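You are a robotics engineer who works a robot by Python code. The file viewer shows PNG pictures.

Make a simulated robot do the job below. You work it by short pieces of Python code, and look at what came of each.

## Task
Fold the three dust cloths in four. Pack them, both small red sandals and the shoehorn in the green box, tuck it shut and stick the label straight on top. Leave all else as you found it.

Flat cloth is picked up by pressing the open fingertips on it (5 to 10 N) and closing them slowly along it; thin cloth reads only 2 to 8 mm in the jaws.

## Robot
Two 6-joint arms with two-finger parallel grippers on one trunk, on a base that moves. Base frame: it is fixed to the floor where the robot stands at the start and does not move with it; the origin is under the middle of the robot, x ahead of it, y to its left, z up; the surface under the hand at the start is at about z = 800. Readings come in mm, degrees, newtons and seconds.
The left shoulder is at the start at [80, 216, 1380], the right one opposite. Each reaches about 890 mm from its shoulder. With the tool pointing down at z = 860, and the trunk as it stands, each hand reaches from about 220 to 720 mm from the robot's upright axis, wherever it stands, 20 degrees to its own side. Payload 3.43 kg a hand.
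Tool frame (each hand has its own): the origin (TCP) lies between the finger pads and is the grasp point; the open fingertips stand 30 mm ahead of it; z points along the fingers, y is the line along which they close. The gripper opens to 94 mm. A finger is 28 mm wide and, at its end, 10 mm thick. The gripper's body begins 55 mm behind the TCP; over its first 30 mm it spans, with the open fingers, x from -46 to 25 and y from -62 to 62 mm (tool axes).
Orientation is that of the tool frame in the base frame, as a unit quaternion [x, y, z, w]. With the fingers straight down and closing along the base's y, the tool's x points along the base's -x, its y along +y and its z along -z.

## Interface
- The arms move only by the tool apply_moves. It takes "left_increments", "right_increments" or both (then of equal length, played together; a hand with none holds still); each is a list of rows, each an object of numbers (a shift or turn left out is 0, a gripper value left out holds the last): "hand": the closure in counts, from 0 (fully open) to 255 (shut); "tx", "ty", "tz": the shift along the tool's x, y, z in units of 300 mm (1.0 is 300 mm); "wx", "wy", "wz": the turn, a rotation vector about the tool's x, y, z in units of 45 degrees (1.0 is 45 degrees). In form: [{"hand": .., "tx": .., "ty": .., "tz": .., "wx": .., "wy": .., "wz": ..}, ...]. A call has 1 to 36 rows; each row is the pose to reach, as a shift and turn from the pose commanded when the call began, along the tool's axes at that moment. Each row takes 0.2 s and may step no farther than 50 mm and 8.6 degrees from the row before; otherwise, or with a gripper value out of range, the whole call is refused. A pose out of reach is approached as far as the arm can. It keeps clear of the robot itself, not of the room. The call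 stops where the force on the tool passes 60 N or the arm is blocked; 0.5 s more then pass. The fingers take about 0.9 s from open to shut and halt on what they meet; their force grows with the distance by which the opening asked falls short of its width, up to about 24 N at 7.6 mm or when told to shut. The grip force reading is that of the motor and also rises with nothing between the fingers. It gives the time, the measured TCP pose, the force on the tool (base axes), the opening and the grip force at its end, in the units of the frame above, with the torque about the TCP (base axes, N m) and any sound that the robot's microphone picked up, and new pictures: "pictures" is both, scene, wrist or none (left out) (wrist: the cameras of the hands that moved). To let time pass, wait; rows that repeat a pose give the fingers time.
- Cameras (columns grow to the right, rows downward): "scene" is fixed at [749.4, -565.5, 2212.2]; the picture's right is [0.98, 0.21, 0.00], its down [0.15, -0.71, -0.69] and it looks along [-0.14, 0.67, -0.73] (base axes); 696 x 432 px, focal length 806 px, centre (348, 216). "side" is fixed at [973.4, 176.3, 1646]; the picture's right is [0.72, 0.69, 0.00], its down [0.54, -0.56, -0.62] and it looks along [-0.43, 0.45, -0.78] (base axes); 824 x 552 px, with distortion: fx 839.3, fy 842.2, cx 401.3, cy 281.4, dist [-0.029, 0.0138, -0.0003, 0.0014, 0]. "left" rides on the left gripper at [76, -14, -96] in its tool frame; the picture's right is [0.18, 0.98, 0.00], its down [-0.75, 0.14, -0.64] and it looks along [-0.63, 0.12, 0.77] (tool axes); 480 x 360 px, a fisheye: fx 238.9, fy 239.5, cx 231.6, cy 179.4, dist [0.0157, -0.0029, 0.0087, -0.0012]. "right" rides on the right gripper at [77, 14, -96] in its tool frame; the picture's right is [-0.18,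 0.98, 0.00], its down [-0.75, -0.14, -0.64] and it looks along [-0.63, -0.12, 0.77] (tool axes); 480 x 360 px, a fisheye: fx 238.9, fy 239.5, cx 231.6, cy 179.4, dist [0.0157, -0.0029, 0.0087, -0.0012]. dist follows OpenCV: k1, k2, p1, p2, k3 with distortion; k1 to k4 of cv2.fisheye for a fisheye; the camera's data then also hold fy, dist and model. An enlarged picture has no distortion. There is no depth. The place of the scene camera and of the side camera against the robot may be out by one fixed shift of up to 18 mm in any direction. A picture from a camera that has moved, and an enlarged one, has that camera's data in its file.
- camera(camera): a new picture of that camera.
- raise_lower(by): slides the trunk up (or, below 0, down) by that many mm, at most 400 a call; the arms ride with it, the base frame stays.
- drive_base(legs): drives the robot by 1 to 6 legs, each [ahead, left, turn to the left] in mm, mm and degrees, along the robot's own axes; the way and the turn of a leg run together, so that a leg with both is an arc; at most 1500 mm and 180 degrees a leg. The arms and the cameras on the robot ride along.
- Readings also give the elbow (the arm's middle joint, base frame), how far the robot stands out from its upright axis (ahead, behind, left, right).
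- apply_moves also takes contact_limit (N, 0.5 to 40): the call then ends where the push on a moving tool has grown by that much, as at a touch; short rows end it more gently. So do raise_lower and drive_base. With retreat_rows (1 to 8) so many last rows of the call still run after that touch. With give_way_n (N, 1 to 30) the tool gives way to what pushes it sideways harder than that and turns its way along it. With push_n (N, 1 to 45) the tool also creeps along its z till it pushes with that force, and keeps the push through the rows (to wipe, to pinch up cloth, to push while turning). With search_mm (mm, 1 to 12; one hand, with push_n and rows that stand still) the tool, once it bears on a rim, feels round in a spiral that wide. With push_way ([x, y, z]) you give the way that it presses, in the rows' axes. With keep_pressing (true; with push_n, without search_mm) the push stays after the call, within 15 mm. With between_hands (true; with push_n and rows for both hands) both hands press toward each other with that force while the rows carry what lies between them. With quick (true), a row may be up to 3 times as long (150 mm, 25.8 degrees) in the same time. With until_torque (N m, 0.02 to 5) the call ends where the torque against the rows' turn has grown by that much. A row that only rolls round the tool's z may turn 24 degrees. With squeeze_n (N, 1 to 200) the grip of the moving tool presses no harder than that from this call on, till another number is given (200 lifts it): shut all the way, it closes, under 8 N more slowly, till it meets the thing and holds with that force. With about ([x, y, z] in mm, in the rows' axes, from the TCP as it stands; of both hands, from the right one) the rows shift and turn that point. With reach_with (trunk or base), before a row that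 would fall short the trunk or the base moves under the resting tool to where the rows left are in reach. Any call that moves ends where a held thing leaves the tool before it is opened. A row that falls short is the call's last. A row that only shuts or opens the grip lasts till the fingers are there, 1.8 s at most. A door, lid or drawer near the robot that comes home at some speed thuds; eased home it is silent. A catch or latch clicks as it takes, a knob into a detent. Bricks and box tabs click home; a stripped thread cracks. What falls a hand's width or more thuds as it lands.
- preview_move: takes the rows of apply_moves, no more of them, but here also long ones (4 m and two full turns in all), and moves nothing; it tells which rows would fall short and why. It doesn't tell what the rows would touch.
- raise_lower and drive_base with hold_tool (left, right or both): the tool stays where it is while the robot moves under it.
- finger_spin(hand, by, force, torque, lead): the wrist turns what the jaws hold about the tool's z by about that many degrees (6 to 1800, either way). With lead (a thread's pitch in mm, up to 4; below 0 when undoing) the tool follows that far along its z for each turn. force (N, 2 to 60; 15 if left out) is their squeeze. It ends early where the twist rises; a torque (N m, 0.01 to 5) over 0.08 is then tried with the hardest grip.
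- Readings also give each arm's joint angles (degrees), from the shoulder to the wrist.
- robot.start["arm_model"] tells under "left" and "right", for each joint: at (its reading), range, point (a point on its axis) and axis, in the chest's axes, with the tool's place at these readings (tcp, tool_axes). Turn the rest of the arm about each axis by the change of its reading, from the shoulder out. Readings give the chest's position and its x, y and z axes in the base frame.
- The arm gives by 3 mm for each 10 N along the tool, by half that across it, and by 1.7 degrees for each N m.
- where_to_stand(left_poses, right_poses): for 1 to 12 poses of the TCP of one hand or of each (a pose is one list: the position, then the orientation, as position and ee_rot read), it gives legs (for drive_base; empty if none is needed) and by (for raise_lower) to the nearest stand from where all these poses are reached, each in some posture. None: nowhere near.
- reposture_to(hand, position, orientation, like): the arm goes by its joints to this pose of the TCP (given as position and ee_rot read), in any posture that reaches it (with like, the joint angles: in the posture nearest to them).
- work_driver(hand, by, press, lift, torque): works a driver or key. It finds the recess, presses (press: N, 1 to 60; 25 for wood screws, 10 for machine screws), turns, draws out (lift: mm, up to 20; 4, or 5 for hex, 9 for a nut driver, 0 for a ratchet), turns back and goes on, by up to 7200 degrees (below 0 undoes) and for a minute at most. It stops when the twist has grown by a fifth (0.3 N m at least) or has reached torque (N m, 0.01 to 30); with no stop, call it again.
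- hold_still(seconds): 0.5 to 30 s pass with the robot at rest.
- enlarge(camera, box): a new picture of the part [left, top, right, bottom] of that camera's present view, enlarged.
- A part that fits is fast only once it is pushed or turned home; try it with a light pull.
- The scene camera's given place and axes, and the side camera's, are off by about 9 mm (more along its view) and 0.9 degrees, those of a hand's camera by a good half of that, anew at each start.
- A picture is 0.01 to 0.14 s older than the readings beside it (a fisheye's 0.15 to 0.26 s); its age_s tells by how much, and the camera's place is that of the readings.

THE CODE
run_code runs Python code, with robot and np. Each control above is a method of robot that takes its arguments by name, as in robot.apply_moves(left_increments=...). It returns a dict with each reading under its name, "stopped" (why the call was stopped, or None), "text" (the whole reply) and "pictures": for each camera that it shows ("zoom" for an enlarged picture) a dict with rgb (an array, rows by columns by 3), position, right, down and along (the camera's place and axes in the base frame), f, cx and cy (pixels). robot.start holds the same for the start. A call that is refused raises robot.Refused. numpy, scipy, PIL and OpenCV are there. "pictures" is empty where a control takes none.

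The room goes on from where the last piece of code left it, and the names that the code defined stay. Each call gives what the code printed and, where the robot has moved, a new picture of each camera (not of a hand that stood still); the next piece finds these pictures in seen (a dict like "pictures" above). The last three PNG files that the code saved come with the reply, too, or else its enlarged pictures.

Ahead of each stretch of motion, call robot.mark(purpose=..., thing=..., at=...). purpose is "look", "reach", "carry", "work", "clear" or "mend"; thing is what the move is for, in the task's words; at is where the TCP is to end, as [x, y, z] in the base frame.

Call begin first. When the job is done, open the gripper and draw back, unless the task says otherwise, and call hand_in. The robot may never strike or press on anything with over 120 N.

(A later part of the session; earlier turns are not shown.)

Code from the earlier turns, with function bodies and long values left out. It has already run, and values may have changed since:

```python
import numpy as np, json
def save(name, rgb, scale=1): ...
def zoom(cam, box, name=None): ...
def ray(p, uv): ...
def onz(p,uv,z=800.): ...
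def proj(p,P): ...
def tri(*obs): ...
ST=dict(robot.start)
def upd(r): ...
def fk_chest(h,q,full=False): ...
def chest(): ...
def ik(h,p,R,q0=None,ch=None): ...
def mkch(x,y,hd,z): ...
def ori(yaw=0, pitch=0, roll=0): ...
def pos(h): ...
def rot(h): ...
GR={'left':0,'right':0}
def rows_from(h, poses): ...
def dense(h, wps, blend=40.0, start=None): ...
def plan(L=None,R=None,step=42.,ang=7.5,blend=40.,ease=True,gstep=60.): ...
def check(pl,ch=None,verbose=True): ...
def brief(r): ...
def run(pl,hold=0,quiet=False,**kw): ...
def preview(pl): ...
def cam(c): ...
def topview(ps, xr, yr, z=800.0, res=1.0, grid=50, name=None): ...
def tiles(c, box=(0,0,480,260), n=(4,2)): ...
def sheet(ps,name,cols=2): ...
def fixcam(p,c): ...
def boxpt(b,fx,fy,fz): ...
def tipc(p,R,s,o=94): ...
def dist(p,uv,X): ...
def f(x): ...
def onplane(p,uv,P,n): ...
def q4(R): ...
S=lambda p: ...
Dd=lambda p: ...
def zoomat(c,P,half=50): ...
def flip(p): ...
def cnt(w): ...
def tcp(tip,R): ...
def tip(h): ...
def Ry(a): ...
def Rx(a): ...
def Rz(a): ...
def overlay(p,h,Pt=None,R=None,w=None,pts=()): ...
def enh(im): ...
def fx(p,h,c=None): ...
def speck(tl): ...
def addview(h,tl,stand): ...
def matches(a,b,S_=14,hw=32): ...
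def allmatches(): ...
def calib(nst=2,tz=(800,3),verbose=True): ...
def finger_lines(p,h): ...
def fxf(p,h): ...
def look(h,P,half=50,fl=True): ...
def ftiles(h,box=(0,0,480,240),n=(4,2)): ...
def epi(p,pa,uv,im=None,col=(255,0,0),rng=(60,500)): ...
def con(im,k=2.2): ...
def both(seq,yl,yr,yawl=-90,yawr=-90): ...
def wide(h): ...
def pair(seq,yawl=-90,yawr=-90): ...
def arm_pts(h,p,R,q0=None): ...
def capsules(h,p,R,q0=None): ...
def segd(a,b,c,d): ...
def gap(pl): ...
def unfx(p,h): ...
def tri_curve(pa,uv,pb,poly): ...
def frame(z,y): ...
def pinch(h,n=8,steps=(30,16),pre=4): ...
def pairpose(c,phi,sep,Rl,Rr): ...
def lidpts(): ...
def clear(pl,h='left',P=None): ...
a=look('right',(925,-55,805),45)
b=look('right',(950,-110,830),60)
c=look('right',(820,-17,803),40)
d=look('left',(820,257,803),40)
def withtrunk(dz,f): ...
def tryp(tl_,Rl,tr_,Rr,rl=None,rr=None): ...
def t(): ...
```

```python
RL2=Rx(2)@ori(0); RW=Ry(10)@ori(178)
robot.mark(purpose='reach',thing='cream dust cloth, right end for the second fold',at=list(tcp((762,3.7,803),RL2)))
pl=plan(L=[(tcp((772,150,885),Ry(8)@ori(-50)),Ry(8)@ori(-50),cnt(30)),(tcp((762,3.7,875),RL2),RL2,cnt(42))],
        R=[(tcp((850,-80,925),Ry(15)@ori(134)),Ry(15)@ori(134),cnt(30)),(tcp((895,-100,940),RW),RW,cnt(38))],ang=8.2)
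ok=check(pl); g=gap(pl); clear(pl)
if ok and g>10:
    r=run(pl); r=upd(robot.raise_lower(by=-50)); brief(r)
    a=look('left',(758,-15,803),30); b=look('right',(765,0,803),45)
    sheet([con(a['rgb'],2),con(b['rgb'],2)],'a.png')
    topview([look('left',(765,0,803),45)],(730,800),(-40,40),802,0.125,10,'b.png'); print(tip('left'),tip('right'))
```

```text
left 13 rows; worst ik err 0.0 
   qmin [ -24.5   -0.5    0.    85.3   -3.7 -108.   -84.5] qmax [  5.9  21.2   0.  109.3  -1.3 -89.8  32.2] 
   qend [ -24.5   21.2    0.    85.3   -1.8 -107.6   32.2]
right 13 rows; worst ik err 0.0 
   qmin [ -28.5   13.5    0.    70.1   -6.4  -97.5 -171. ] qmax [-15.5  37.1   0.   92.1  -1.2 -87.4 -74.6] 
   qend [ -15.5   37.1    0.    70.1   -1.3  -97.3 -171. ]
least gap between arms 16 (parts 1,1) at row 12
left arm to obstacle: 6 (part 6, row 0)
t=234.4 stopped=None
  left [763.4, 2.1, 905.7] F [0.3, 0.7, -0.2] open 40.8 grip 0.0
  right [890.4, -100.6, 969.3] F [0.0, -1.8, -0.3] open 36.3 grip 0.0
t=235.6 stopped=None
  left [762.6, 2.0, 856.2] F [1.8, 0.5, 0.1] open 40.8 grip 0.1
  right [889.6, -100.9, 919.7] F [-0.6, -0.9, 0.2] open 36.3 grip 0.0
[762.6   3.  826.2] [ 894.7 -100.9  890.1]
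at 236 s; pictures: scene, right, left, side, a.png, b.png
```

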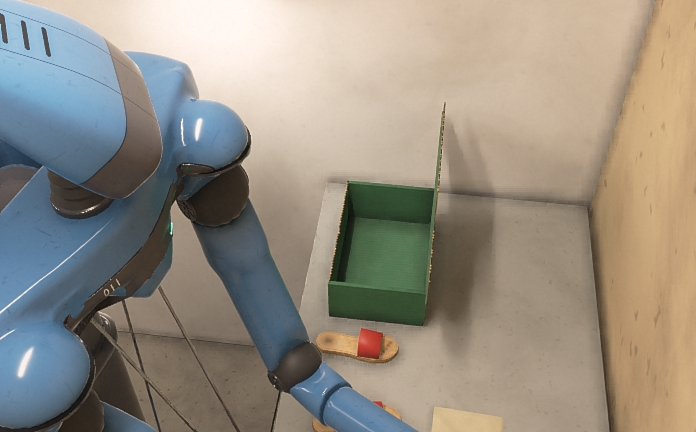

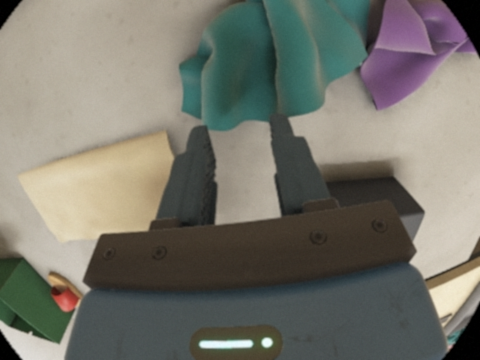

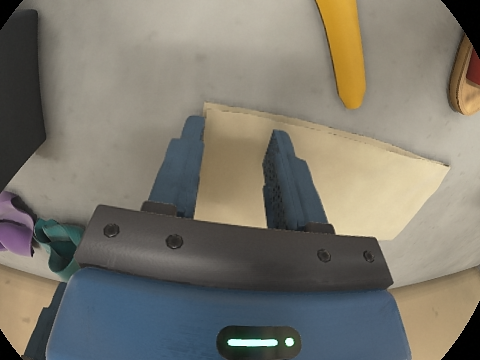

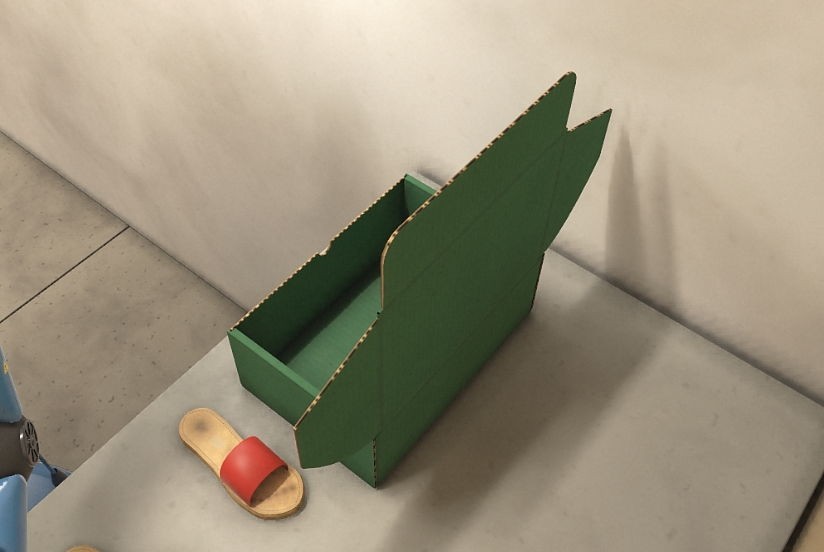

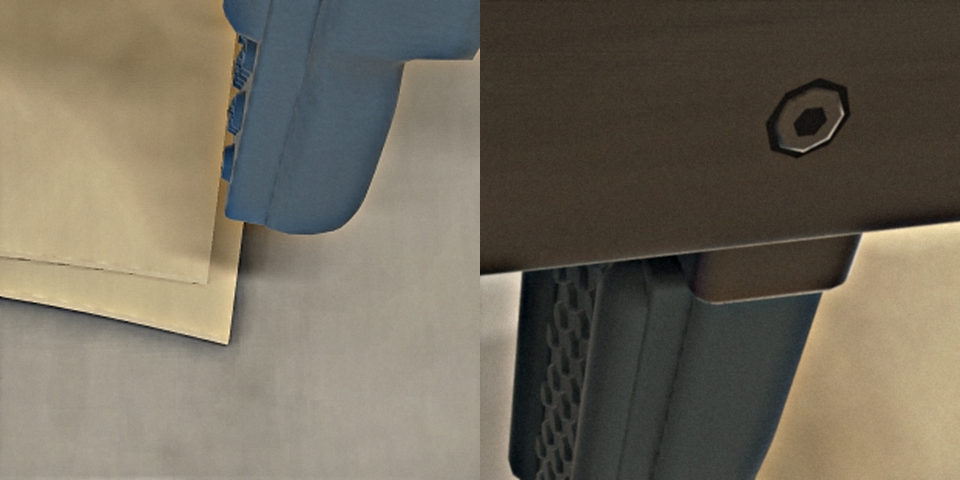

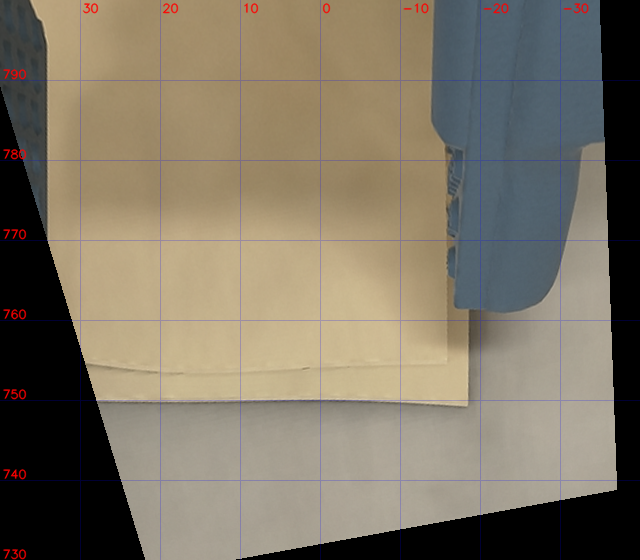

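```python
robot.mark(purpose='work',thing='cream dust cloth, pinch both layers at the corner',at=list(tcp((763,22,802),RL2)))
pl=plan(L=[(tcp((763,3.1,805),RL2),RL2)],step=14,ease=False); r=run(pl)
def sweep(h,ws,w0,sgn,n=8,pre=0,frac=.5,**kw):
    # close from opening w0 through ws, the finger on the tool's sgn*y side standing still
    rs=[dict(tx=0.)]*pre+[dict(ty=sgn*(w0-max(w,5))*frac/300,hand=int(round(cnt(w)))) for w in ws]
    r=upd(robot.apply_moves(**{h+'_increments':rs},push_n=n,**kw)); GR[h]=rs[-1]['hand']; brief(r); return r
print(rot('left')[:,1])
r=sweep('left',[38,34,30,26,22],42,+1,pre=5)
a=look('left',tip('left'),35); save('a.png',con(a['rgb'],2)); print(tip('left'), r['text'])
```

```text
t=236.3 stopped=None
  left [763.4, 2.1, 834.4] F [1.7, -0.2, 1.1] open 40.8 grip 0.1
  right [889.7, -100.9, 919.0] F [-0.5, -0.9, 0.1] open 36.3 grip 0.0
[-0.  1.  0.]
t=238.8 stopped=None
  left [764.2, 11.0, 833.1] F [1.3, -1.9, 8.7] open 21.9 grip 1.0
  right [889.7, -100.7, 919.7] F [0.4, -0.6, 0.9] open 36.3 grip 0.1
[764.4  11.8 803.1] clock: 238.8
left_position: [764.2, 11.0, 833.1]
left_ee_rot: [0.001, 1.0, 0.013, 0.003]
left_force: [1.3, -1.9, 8.7]
left_wrist_torque: [-0.02, 0.19, -0.08]
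left_opening: 21.9
left_grip_force: 1.0
left_joint angles: [-23.4, 20.0, 0.0, 83.0, -1.5, -103.6, 31.1]
left_elbow: [493.0, 172.0, 1002.0]
right_position: [889.7, -100.7, 919.7]
right_ee_rot: [0.996, -0.019, 0.086, -0.002]
right_force: [0.4, -0.6, 0.9]
right_wrist_torque: [0.09, -0.09, -0.21]
right_opening: 36.3
right_grip_force: 0.1
right_joint angles: [-15.4, 37.2, 0.0, 69.8, -1.3, -97.2, -170.8]
right_elbow: [543.0, -140.0, 1064.0]
left joints allow a turn about the tool's z of: [200.0, -140.0]
trunk travel left (down, up): [-661.0, 179.0]
robot x, y, heading: [246.0, 52.9, -7.9]
stands out: [740.0, 410.0, 350.0, 360.0]
chest position: [246.9, 53.0, 1329.7]
chest axes: [[0.9899, -0.1421, 0.0006], [0.1421, 0.9899, 0.0002], [-0.0007, -0.0001, 1.0]]
at 239 s; pictures: scene, left, side, a.png
```

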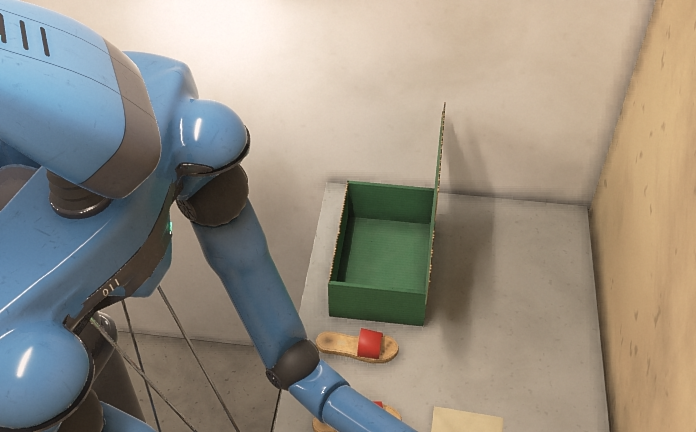

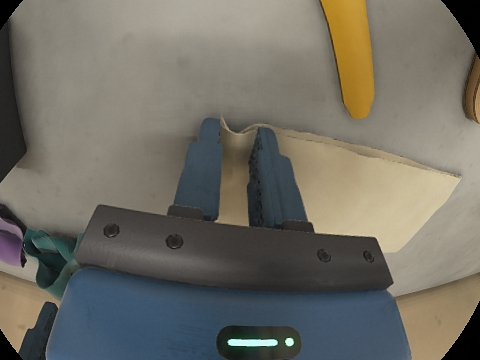

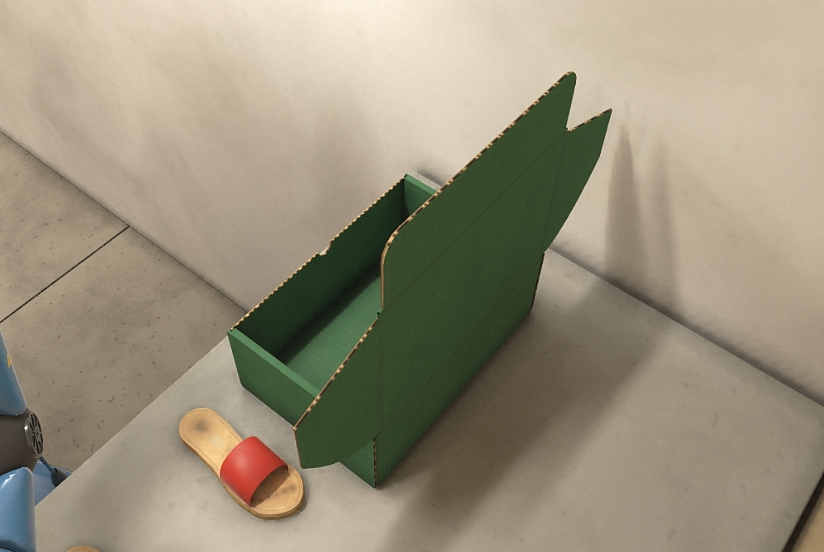

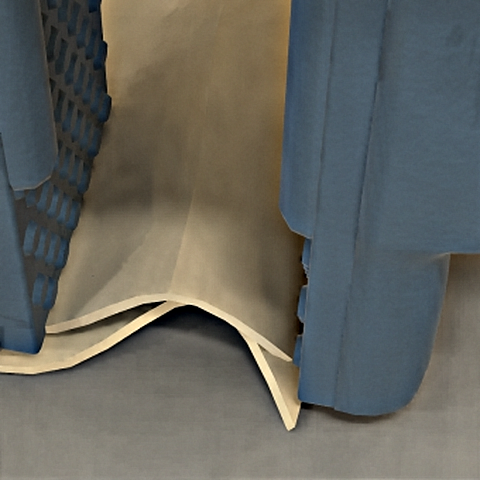

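```python
r=sweep('left',[18,14,10,6,0,0,0],22,+1,pre=0)
a=look('left',tip('left'),35); save('a.png',con(a['rgb'],2)); print(tip('left'))
```

```text
t=240.6 stopped=None
  left [763.5, 19.9, 832.9] F [1.6, -1.2, 7.2] open 3.3 grip 24.3
  right [889.8, -100.7, 919.6] F [0.8, 0.0, 1.4] open 36.3 grip 0.2
[763.7  20.8 802.9]
at 241 s; pictures: scene, left, side, a.png
```

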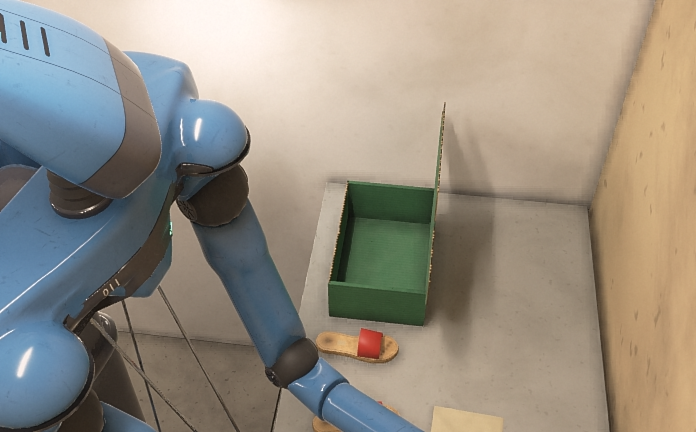

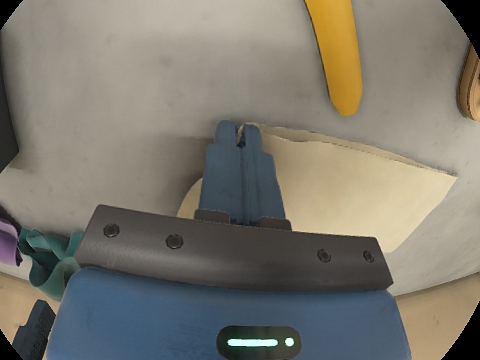

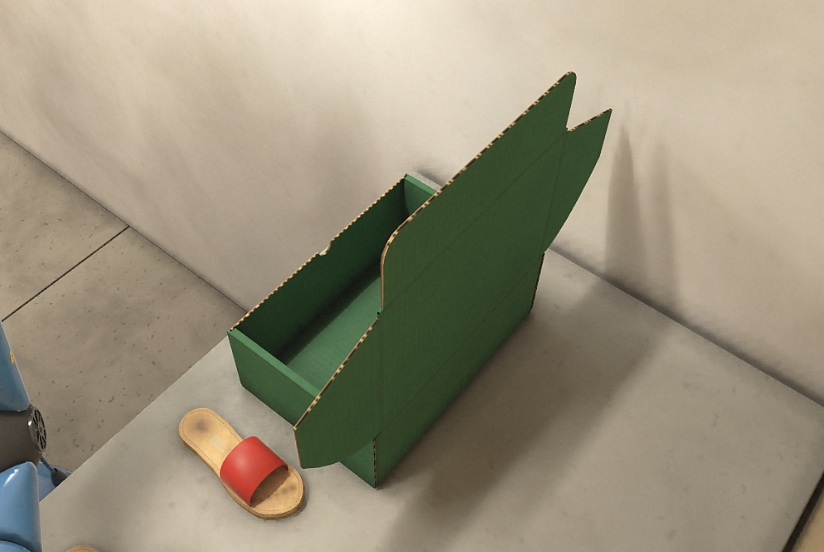

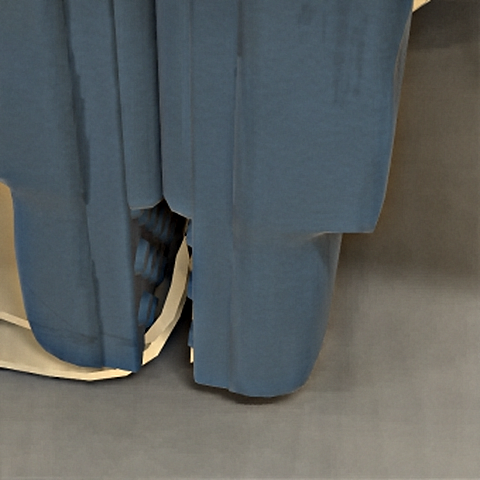

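```python
RLl=Rx(-24)@Ry(12)@ori(0); RR2=ori(180)
robot.mark(purpose='reach',thing='cream dust cloth, crease end',at=list(tcp((873,3,830),RR2)))
pl=plan(L=[(tcp((764,23,812),Rx(-14)@Ry(7)@ori(0)),Rx(-14)@Ry(7)@ori(0)),(tcp((764,24,816),RLl),RLl)],
        R=[(tcp((885,-55,875),Ry(5)@ori(179)),Ry(5)@ori(179),cnt(42)),(tcp((873,3,830),RR2),RR2,cnt(42))],step=30,ang=6)
ok=check(pl); g=gap(pl); clear(pl)
if ok and g>10:
    r=run(pl)
    a=look('right',(875,0,803),45); b=look('left',tip('left'),45)
    sheet([con(a['rgb'],2),con(b['rgb'],2)],'a.png')
    topview([a],(840,910),(-40,40),802,0.125,10,'b.png'); print(tip('left'),tip('right'))
```

```text
left 7 rows; worst ik err 0.0 
   qmin [ -21.8    5.     0.    86.6   -0.1 -102.8   25.5] qmax [-12.8  17.8   0.  101.3  17.3 -85.9  29.9] 
   qend [-12.8   5.    0.  101.3  17.3 -85.9  25.5]
right 7 rows; worst ik err 0.0 
   qmin [ -25.    37.7    0.    43.7   -1.2  -97.5 -170.3] qmax [ -16.1   45.9    0.    68.7   -0.   -89.6 -163.1] 
   qend [ -25.    45.9    0.    43.7   -0.   -89.6 -163.1]
least gap between arms 36 (parts 5,5) at row 6
left arm to obstacle: 161 (part 1, row 6)
t=242.5 stopped=None
  left [757.0, 36.9, 839.8] F [1.1, -1.0, 0.1] open 3.3 grip 23.9
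  right [873.3, 2.9, 859.4] F [-0.8, -1.1, 1.4] open 42.3 grip 0.1
[763.1  25.  812.9] [873.2   2.8 829.4]
at 243 s; pictures: scene, right, left, side, a.png, b.png
```

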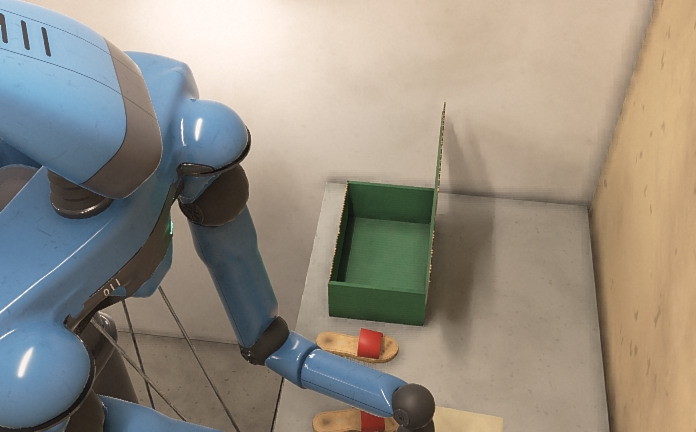

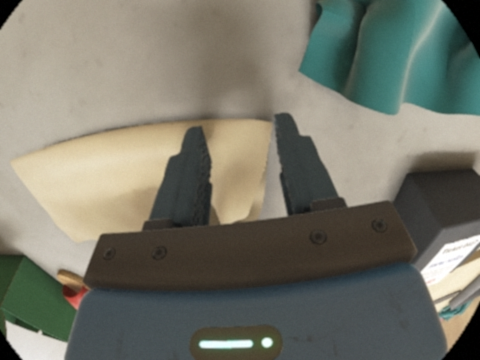

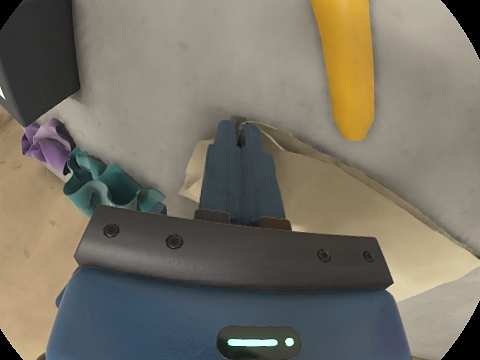

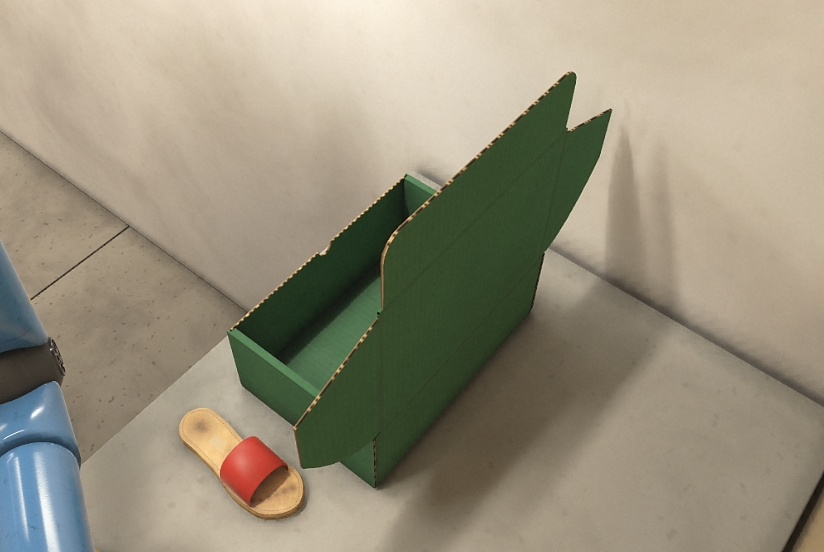

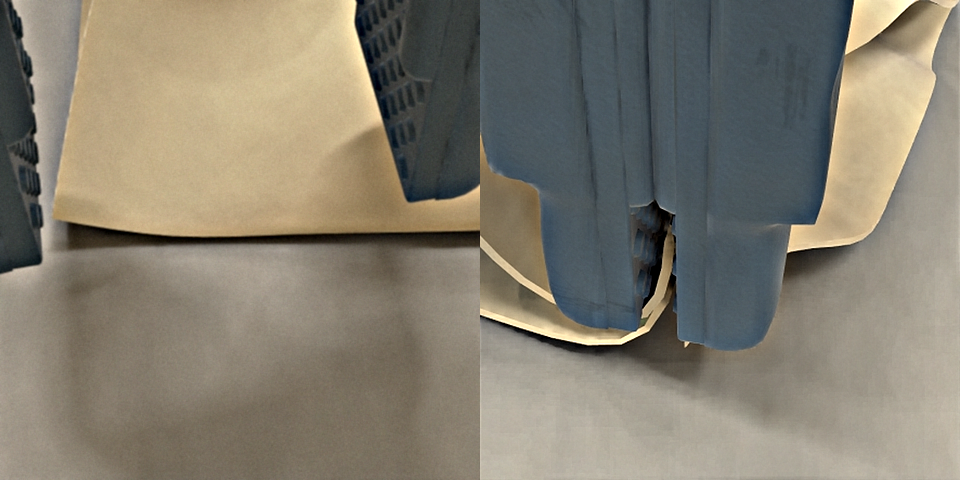

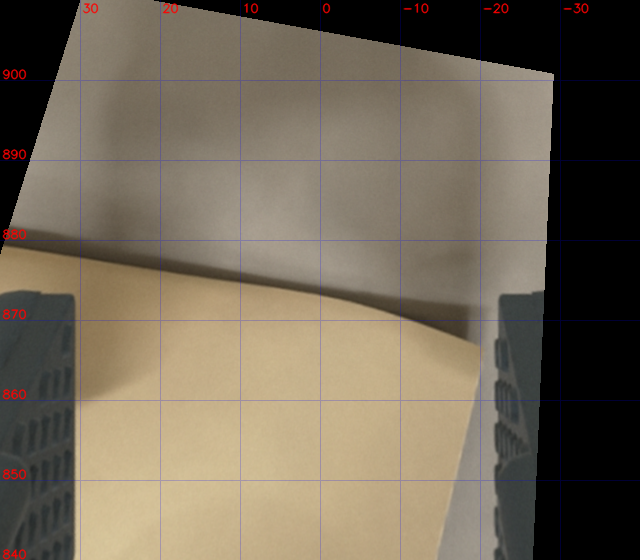

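```python
RR2=ori(173)
robot.mark(purpose='work',thing='cream dust cloth, pinch the crease end',at=list(tcp((865,22,802),RR2)))
pl=plan(R=[(tcp((864,5,815),RR2),RR2,cnt(39)),(tcp((864,5,806),RR2),RR2,cnt(39))],step=14,ease=False)
ok=check(pl); g=gap(pl)
if ok and g>10:
    r=run(pl); print(rot('right')[:,1])
    r=sweep('right',[35,31,27,23,19,15,11,7,0,0,0],39,-1,pre=5)
    a=look('right',tip('right'),45); b=look('left',tip('left'),45)
    sheet([con(a['rgb'],2),con(b['rgb'],2)],'a.png'); print(tip('left'),tip('right'))
```

```text
right 2 rows; worst ik err 0.0 
   qmin [ -25.5   44.4    0.    42.2   -0.   -88.8 -157.4] qmax [ -25.4   44.5    0.    44.3   -0.   -86.6 -155.7] 
   qend [ -25.5   44.4    0.    42.2   -0.   -86.6 -155.7]
least gap between arms 27 (parts 5,5) at row 1
t=243.7 stopped=None
  left [757.4, 37.2, 839.4] F [1.1, -1.2, -0.4] open 3.3 grip 24.6
  right [864.7, 5.1, 835.7] F [0.8, -1.1, -1.3] open 39.3 grip 0.0
[-0.1 -1.  -0. ]
t=247.0 stopped=None
  left [756.6, 37.1, 839.9] F [1.2, 0.3, -1.1] open 3.3 grip 24.2
  right [866.9, 21.3, 833.1] F [-0.9, -2.7, 6.3] open 7.8 grip 3.0
[762.7  25.3 813. ] [867.1  21.3 803.1]
at 247 s; pictures: scene, right, side, a.png
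```

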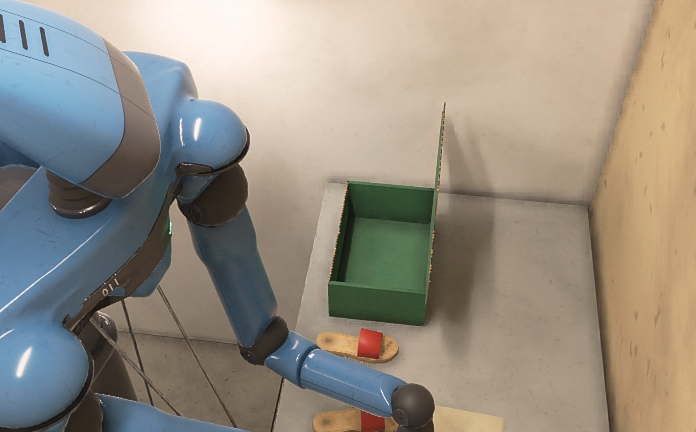

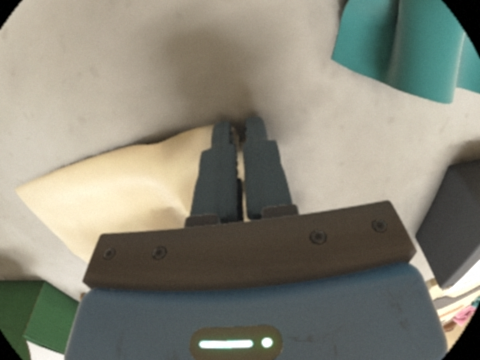

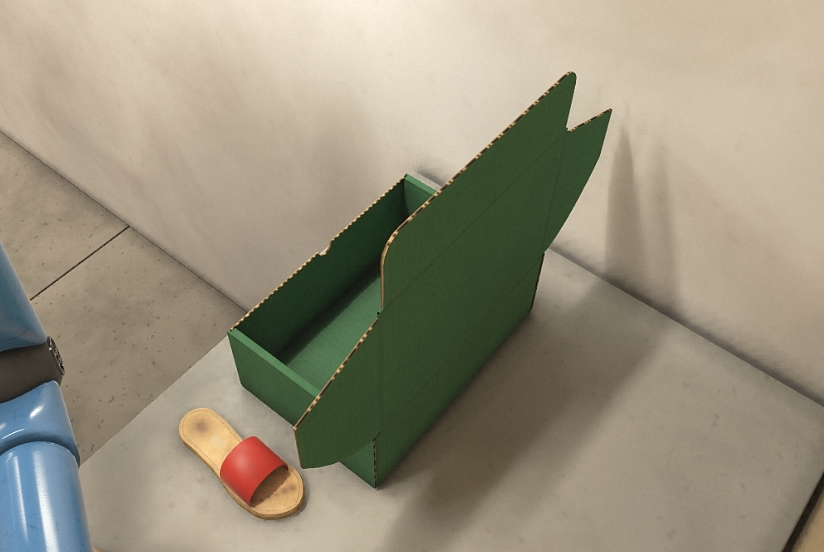

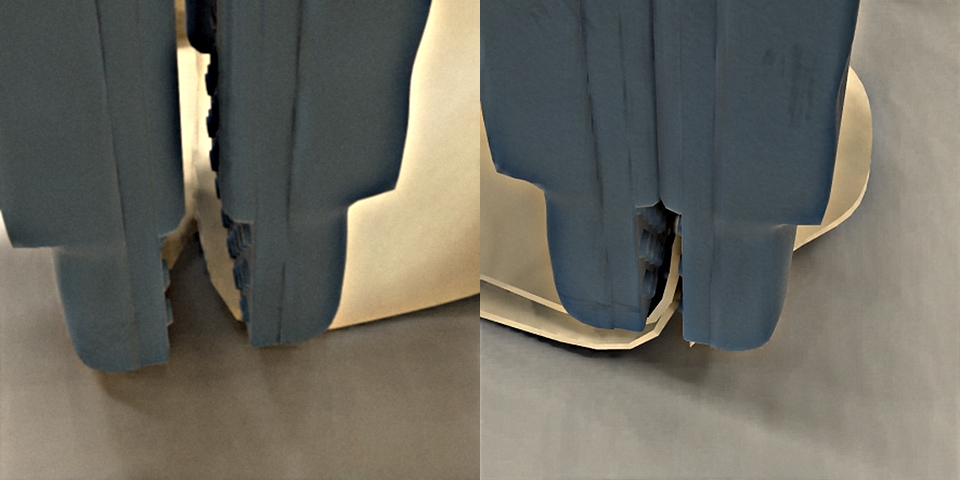

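```python
r=upd(robot.apply_moves(right_increments=[dict(tx=0.,hand=255)])); GR['right']=255; brief(r)
a=look('right',tip('right'),45); save('a.png',con(a['rgb'],2))
```

```text
t=247.3 stopped=None
  left [756.7, 37.2, 839.8] F [1.4, 0.3, -0.8] open 3.3 grip 23.8
  right [866.9, 21.6, 833.1] F [-1.0, -3.0, 6.4] open 7.8 grip 2.8
at 247 s; pictures: scene, side, a.png
```

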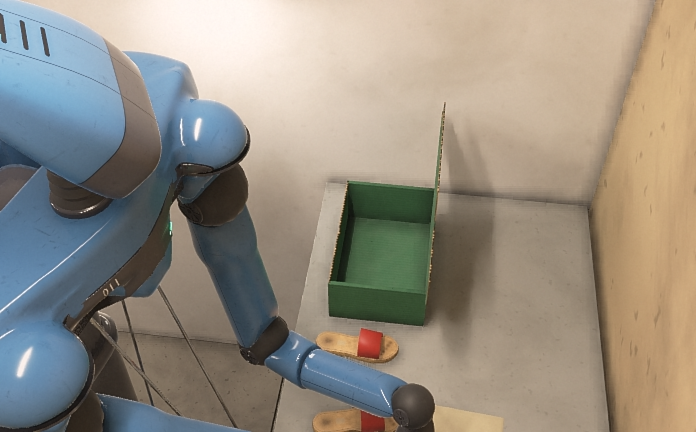

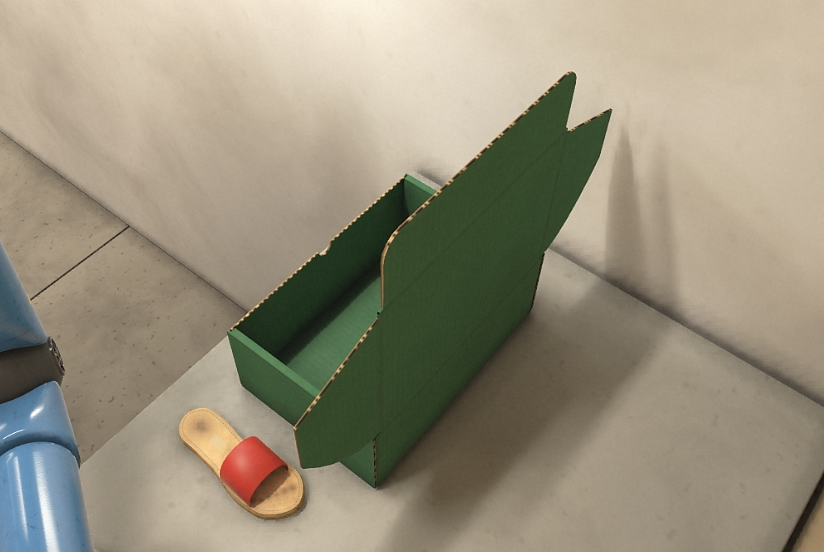

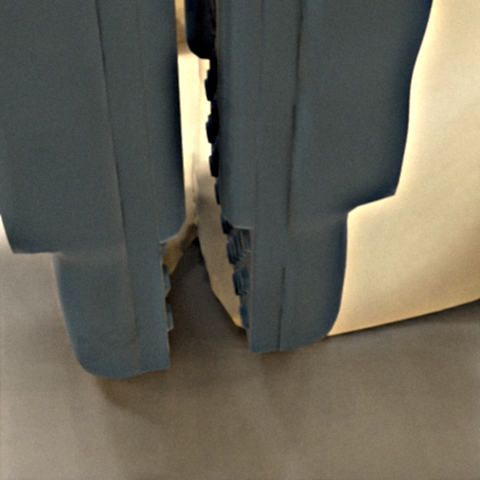

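```python
r=upd(robot.apply_moves(right_increments=[dict(tx=0.,hand=250)])); brief(r); print(r['text'][:300])
a=look('right',tip('right'),45); save('a.png',con(a['rgb'],2))
```

```text
t=248.6 stopped=stopped in row 1 (right hand): the held thing left the tool; the commanded pose is now the measured one
  left [757.2, 37.4, 839.4] F [0.9, -0.1, -0.5] open 3.3 grip 23.8
  right [868.1, 22.7, 833.4] F [0.8, -1.1, 1.7] open 1.2 grip 0.3
clock: 248.6
left_position: [757.2, 37.4, 839.4]
left_ee_rot: [-0.024, 0.973, -0.205, 0.1]
left_force: [0.9, -0.1, -0.5]
left_mean force: [1.32, 0.29, -0.88]
left_wrist_torque: [-0.01, 0.07, -0.2]
left_opening: 3.3
left_grip_force: 23.8
left_joint angles: [-12.8, 4.9, 0.0, 101.0, 17.3, -85.9, 25.6]
at 249 s; pictures: scene, right, side, a.png
```

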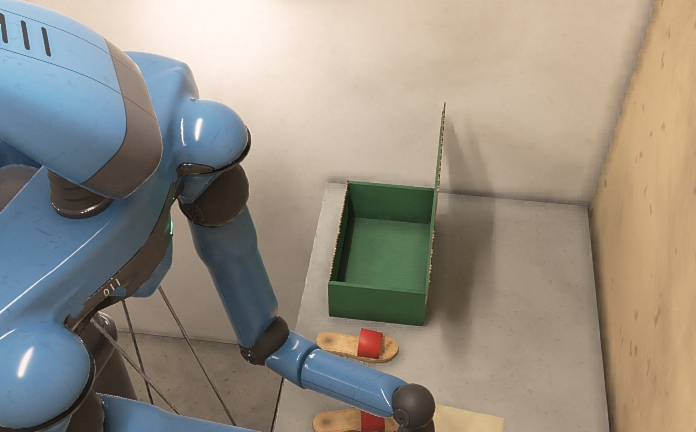

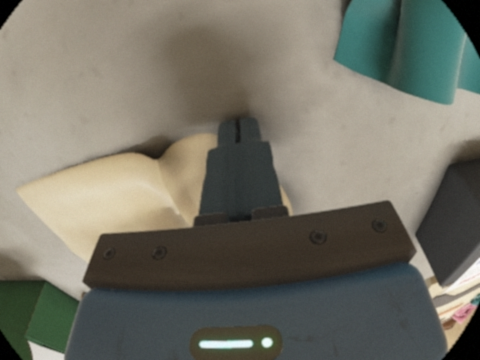

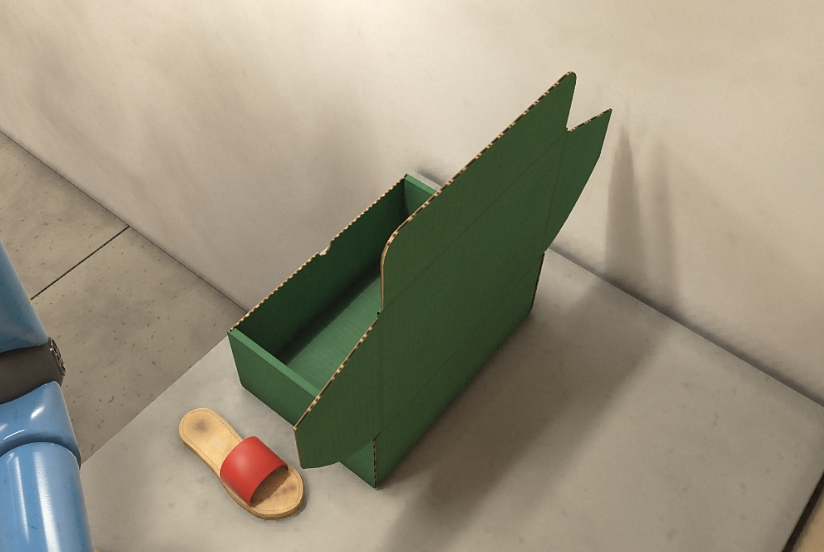

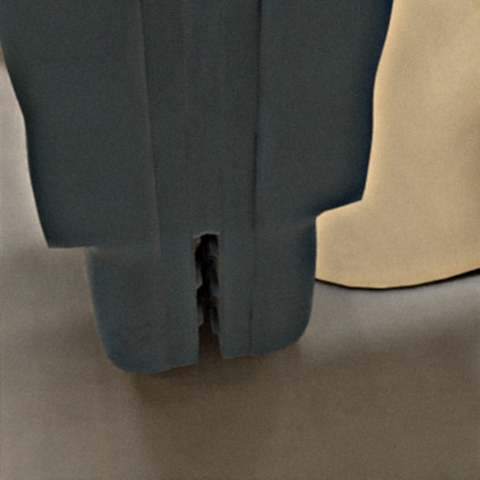

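```python
GR['right']=250
robot.mark(purpose='mend',thing='cream dust cloth, crease end slid out of the jaws',at=list(tcp((868,8,835),RR2)))
pl=plan(R=[(tcp((869,21,820),RR2),RR2,cnt(10)),(tcp((868,8,838),RR2),RR2,cnt(42))],step=20,ease=False)
r=run(pl,hold=1)
a=look('right',(850,10,803),55); b=look('left',(830,0,803),60)
sheet([con(a['rgb'],2),con(b['rgb'],2)],'a.png')
topview(wide('right'),(780,920),(-50,150),803,0.25,10,'b.png'); print(tip('left'),tip('right'))
```

```text
t=249.7 stopped=None
  left [757.3, 37.2, 839.6] F [0.6, -0.2, -0.5] open 3.3 grip 23.8
  right [866.9, 7.1, 866.9] F [0.6, 0.5, -1.7] open 41.7 grip 0.0
[763.4  25.4 812.7] [867.    7.  836.9]
at 250 s; pictures: scene, right, side, a.png, b.png
```

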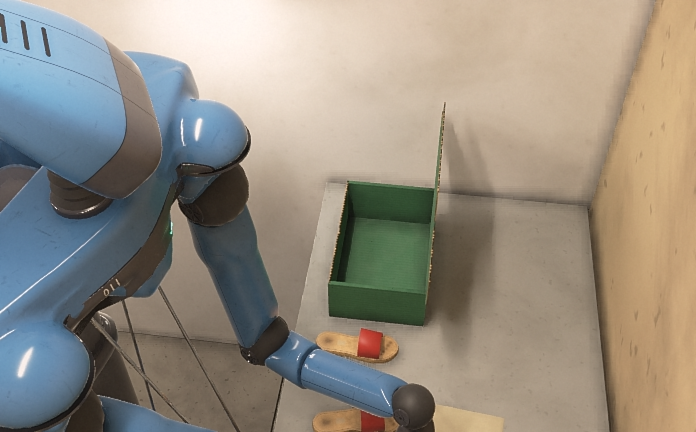

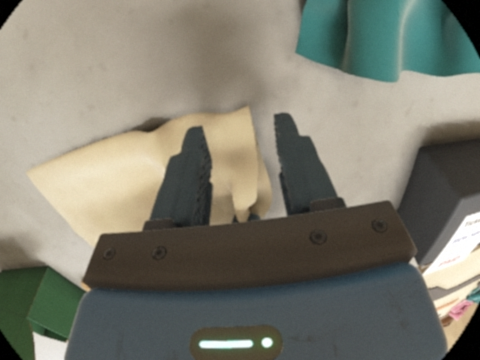

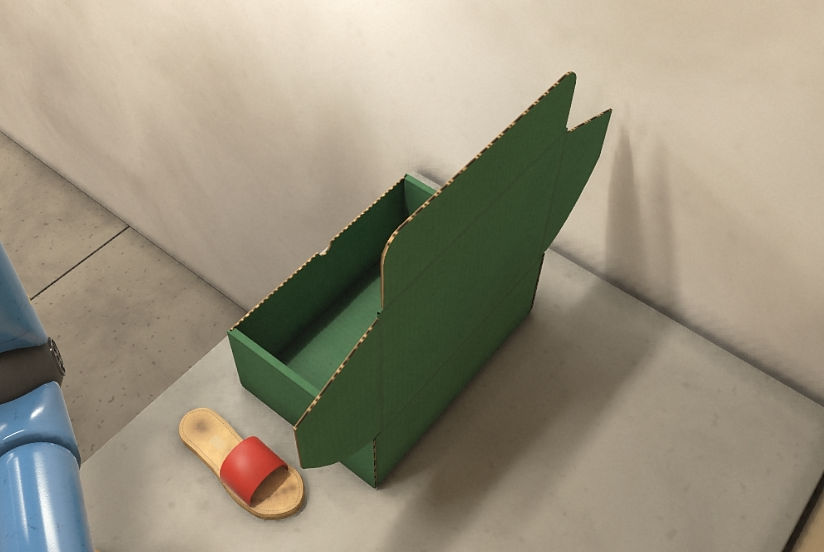

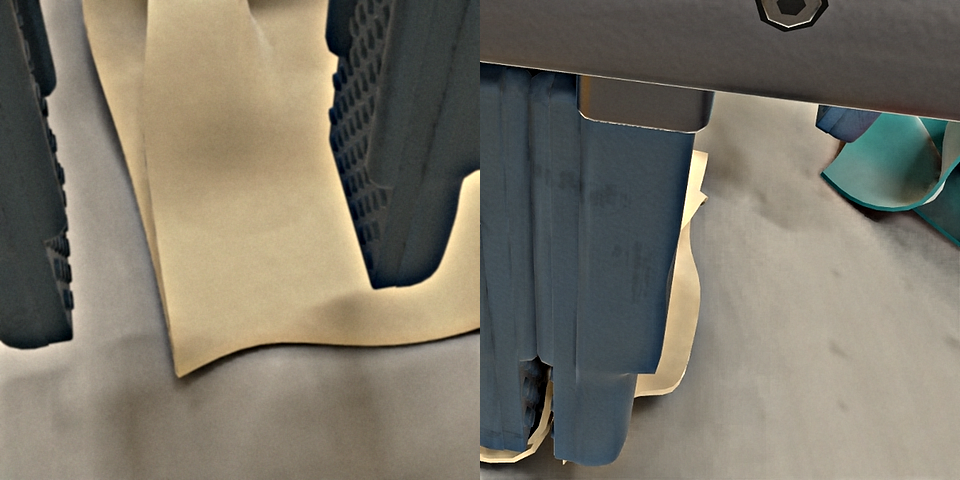

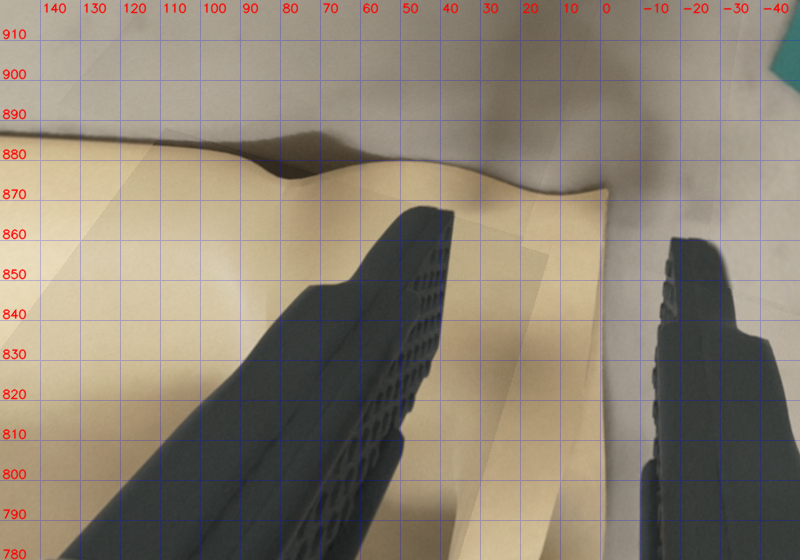

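```python
robot.mark(purpose='mend',thing='cream dust cloth, pinch the crease end again',at=list(tcp((864,23,802),RR2)))
pl=plan(R=[(tcp((863,22,818),RR2),RR2,cnt(40)),(tcp((863,23,806),RR2),RR2,cnt(40))],step=20,ease=False)
ok=check(pl); g=gap(pl)
if ok and g>10:
    r=run(pl)
    r=pinch('right',8,(30,17),pre=4)
    a=look('right',tip('right'),45); save('a.png',con(a['rgb'],2)); print(tip('left'),tip('right'))
```

```text
right 2 rows; worst ik err 0.0 
   qmin [ -27.1   44.8    0.    39.5   -0.   -89.3 -154.5] qmax [ -26.6   45.8    0.    44.6   -0.   -85.3 -154. ] 
   qend [ -27.1   45.8    0.    39.5   -0.   -85.3 -154. ]
least gap between arms 18 (parts 5,5) at row 1
t=250.7 stopped=None
  left [757.2, 37.3, 839.5] F [0.6, -0.2, -0.5] open 3.3 grip 24.2
  right [863.8, 24.1, 836.1] F [0.5, -1.9, -1.1] open 37.5 grip 0.1
t=257.9 stopped=None
  left [756.7, 37.2, 839.8] F [1.9, -0.1, 1.3] open 3.3 grip 24.3
  right [864.8, 24.0, 833.2] F [0.1, -2.0, 6.1] open 7.8 grip 3.6
[762.8  25.4 812.9] [864.8  24.2 803.2]
at 258 s; pictures: scene, right, side, a.png
```

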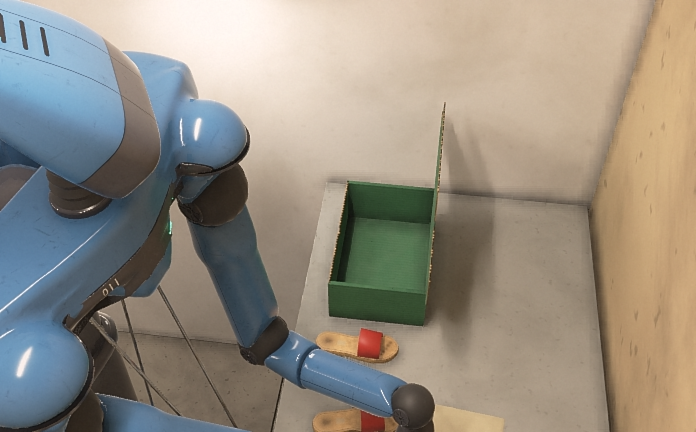

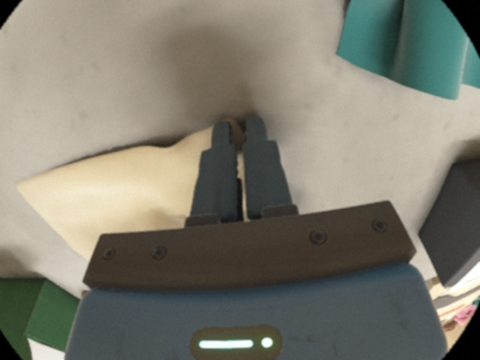

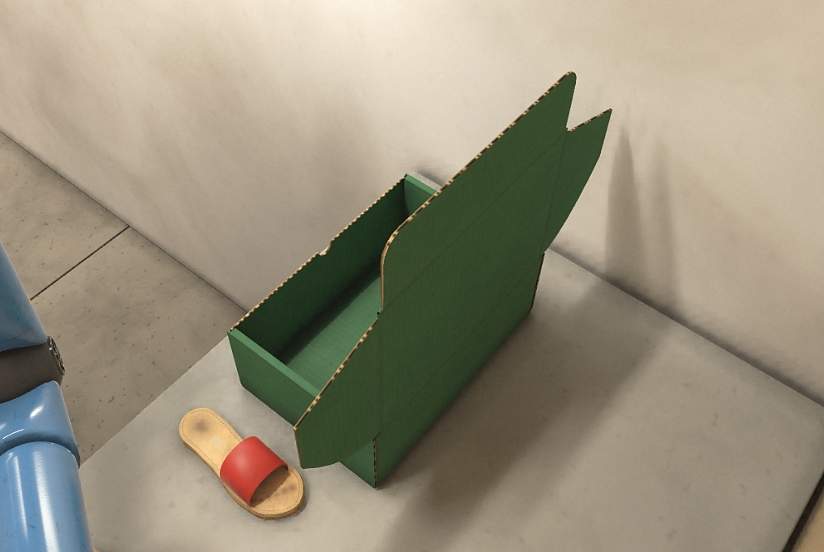

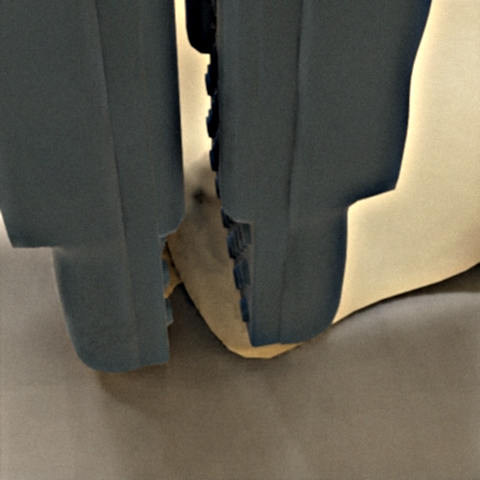

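```python
robot.mark(purpose='work',thing='cream dust cloth, lift the end for the second fold',at=list(pos('right')+[0,3,12]))
pl=plan(R=[(pos('right')+[0,3,12],rot('right'))],step=7,ease=False)
r=run(pl,hold=1); print(r['text'])
a=look('right',tip('right'),45); save('a.png',con(a['rgb'],2))
```

```text
t=258.9 stopped=None
  left [757.3, 37.3, 839.6] F [-0.1, -0.2, 0.7] open 3.3 grip 24.3
  right [863.4, 27.0, 841.0] F [2.1, -1.7, 2.0] open 2.1 grip 19.9
clock: 258.9
left_position: [757.3, 37.3, 839.6]
left_ee_rot: [-0.024, 0.973, -0.205, 0.1]
left_force: [-0.1, -0.2, 0.7]
left_wrist_torque: [0.14, -0.03, -0.17]
left_opening: 3.3
left_grip_force: 24.3
left_joint angles: [-12.8, 4.9, 0.0, 101.0, 17.2, -85.8, 25.6]
left_elbow: [421.0, 231.0, 972.0]
right_position: [863.4, 27.0, 841.0]
right_ee_rot: [0.998, -0.061, -0.001, -0.004]
right_force: [2.1, -1.7, 2.0]
right_wrist_torque: [0.26, 0.22, -0.36]
right_opening: 2.1
right_grip_force: 19.9
right_joint angles: [-27.3, 45.9, 0.0, 40.3, 0.4, -86.1, -153.9]
right_elbow: [566.0, -78.0, 1104.0]
right joints allow a turn about the tool's z of: [320.0, -10.0]
trunk travel left (down, up): [-661.0, 179.0]
robot x, y, heading: [246.0, 52.9, -7.9]
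stands out: [720.0, 410.0, 350.0, 360.0]
chest position: [247.8, 53.3, 1329.7]
chest axes: [[0.9899, -0.142, -0.0001], [0.142, 0.9899, -0.0001], [0.0001, 0.0001, 1.0]]
at 259 s; pictures: scene, right, side, a.png
```

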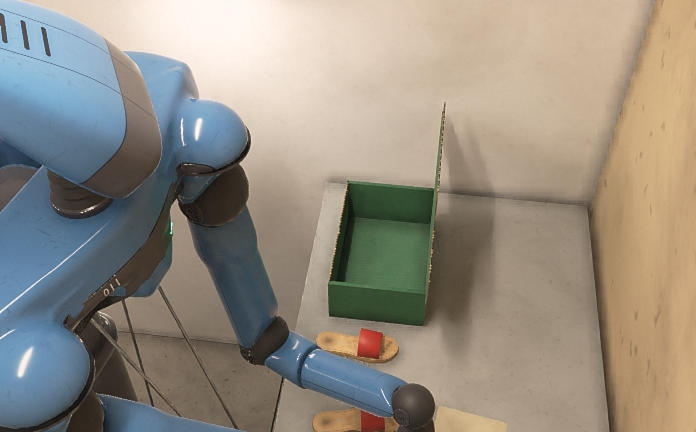

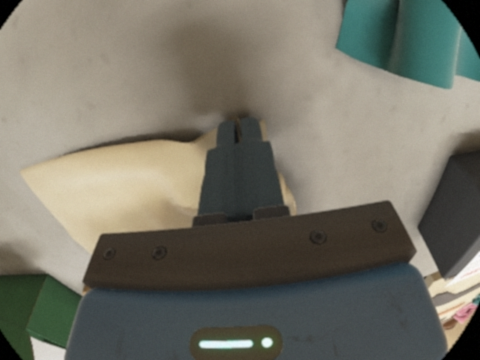

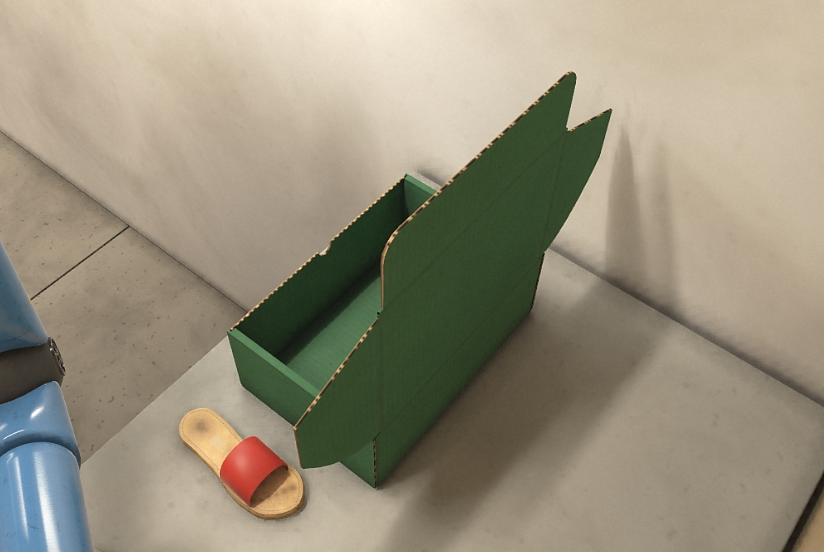

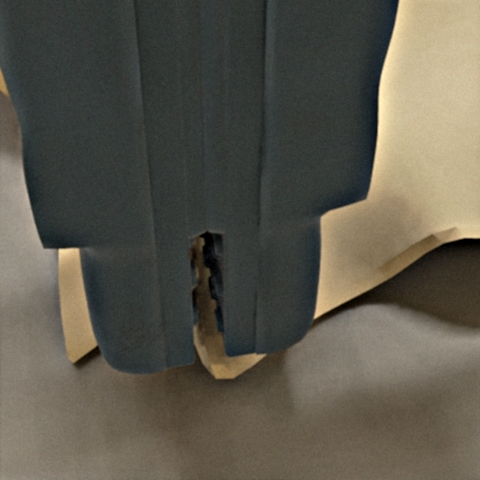

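```python
robot.mark(purpose='work',thing='cream dust cloth, lift and turn for the second fold',at=[800,283,1100])
r=upd(robot.raise_lower(by=50)); brief(r)
W=[pairpose((815,110,985),-20,104,Rx(-20)@Ry(27)@ori(-20),Rx(12)@Ry(14)@ori(160)),
   pairpose((835,190,1070),-55,108,Rx(-10)@Ry(35)@ori(-55),Rx(14)@Ry(30)@ori(125)),
   pairpose((820,225,1075),-90,112,Ry(34)@ori(-90),Rx(9)@Ry(34)@ori(90))]
pl=plan(L=[w[0] for w in W],R=[w[1] for w in W],step=30,ang=6)
ok=check(pl); g=gap(pl); c=clear(pl)
if ok and g>8 and c>15 and ST['right_opening']>1 and ST['left_opening']>2:
    r=run(pl,hold=2)
    a=look('left',(825,230,950),170); b=look('right',(825,230,950),170)
    sheet([a['rgb'],b['rgb']],'a.png'); print(tip('left'),tip('right'))
```

```text
t=260.1 stopped=None
  left [757.5, 37.5, 888.8] F [0.2, 1.5, 0.1] open 3.3 grip 23.5
  right [863.7, 26.6, 890.2] F [1.0, -0.2, 0.2] open 2.1 grip 19.4
left 21 rows; worst ik err 0.0 
   qmin [ -12.1   -0.4    0.   103.9    2.6 -110.4  -92.8] qmax [ 12.6  12.7   0.  134.1  16.4 -86.9  23.6] 
   qend [  12.6   12.7    0.   131.5    2.6 -110.2  -92.8]
right 21 rows; worst ik err 0.0 
   qmin [ -46.5   33.2    0.    45.5  -14.3  -96.3 -152.3] qmax [-27.5  44.1   0.   95.7   5.2 -88.1 -54.7] 
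   qend [-46.5  33.2   0.   95.7 -14.3 -96.3 -54.7]
least gap between arms 17 (parts 5,5) at row 19
left arm to obstacle: 56 (part 6, row 13)
t=264.8 stopped=None
  left [803.0, 280.2, 1100.4] F [-0.4, -2.4, 0.8] open 3.0 grip 24.4
  right [803.7, 167.4, 1099.3] F [2.6, 1.6, -0.2] open 2.1 grip 19.1
[ 819.8  280.2 1075.5] [ 820.5  171.1 1074.7]
at 265 s; pictures: scene, right, left, side, a.png
```

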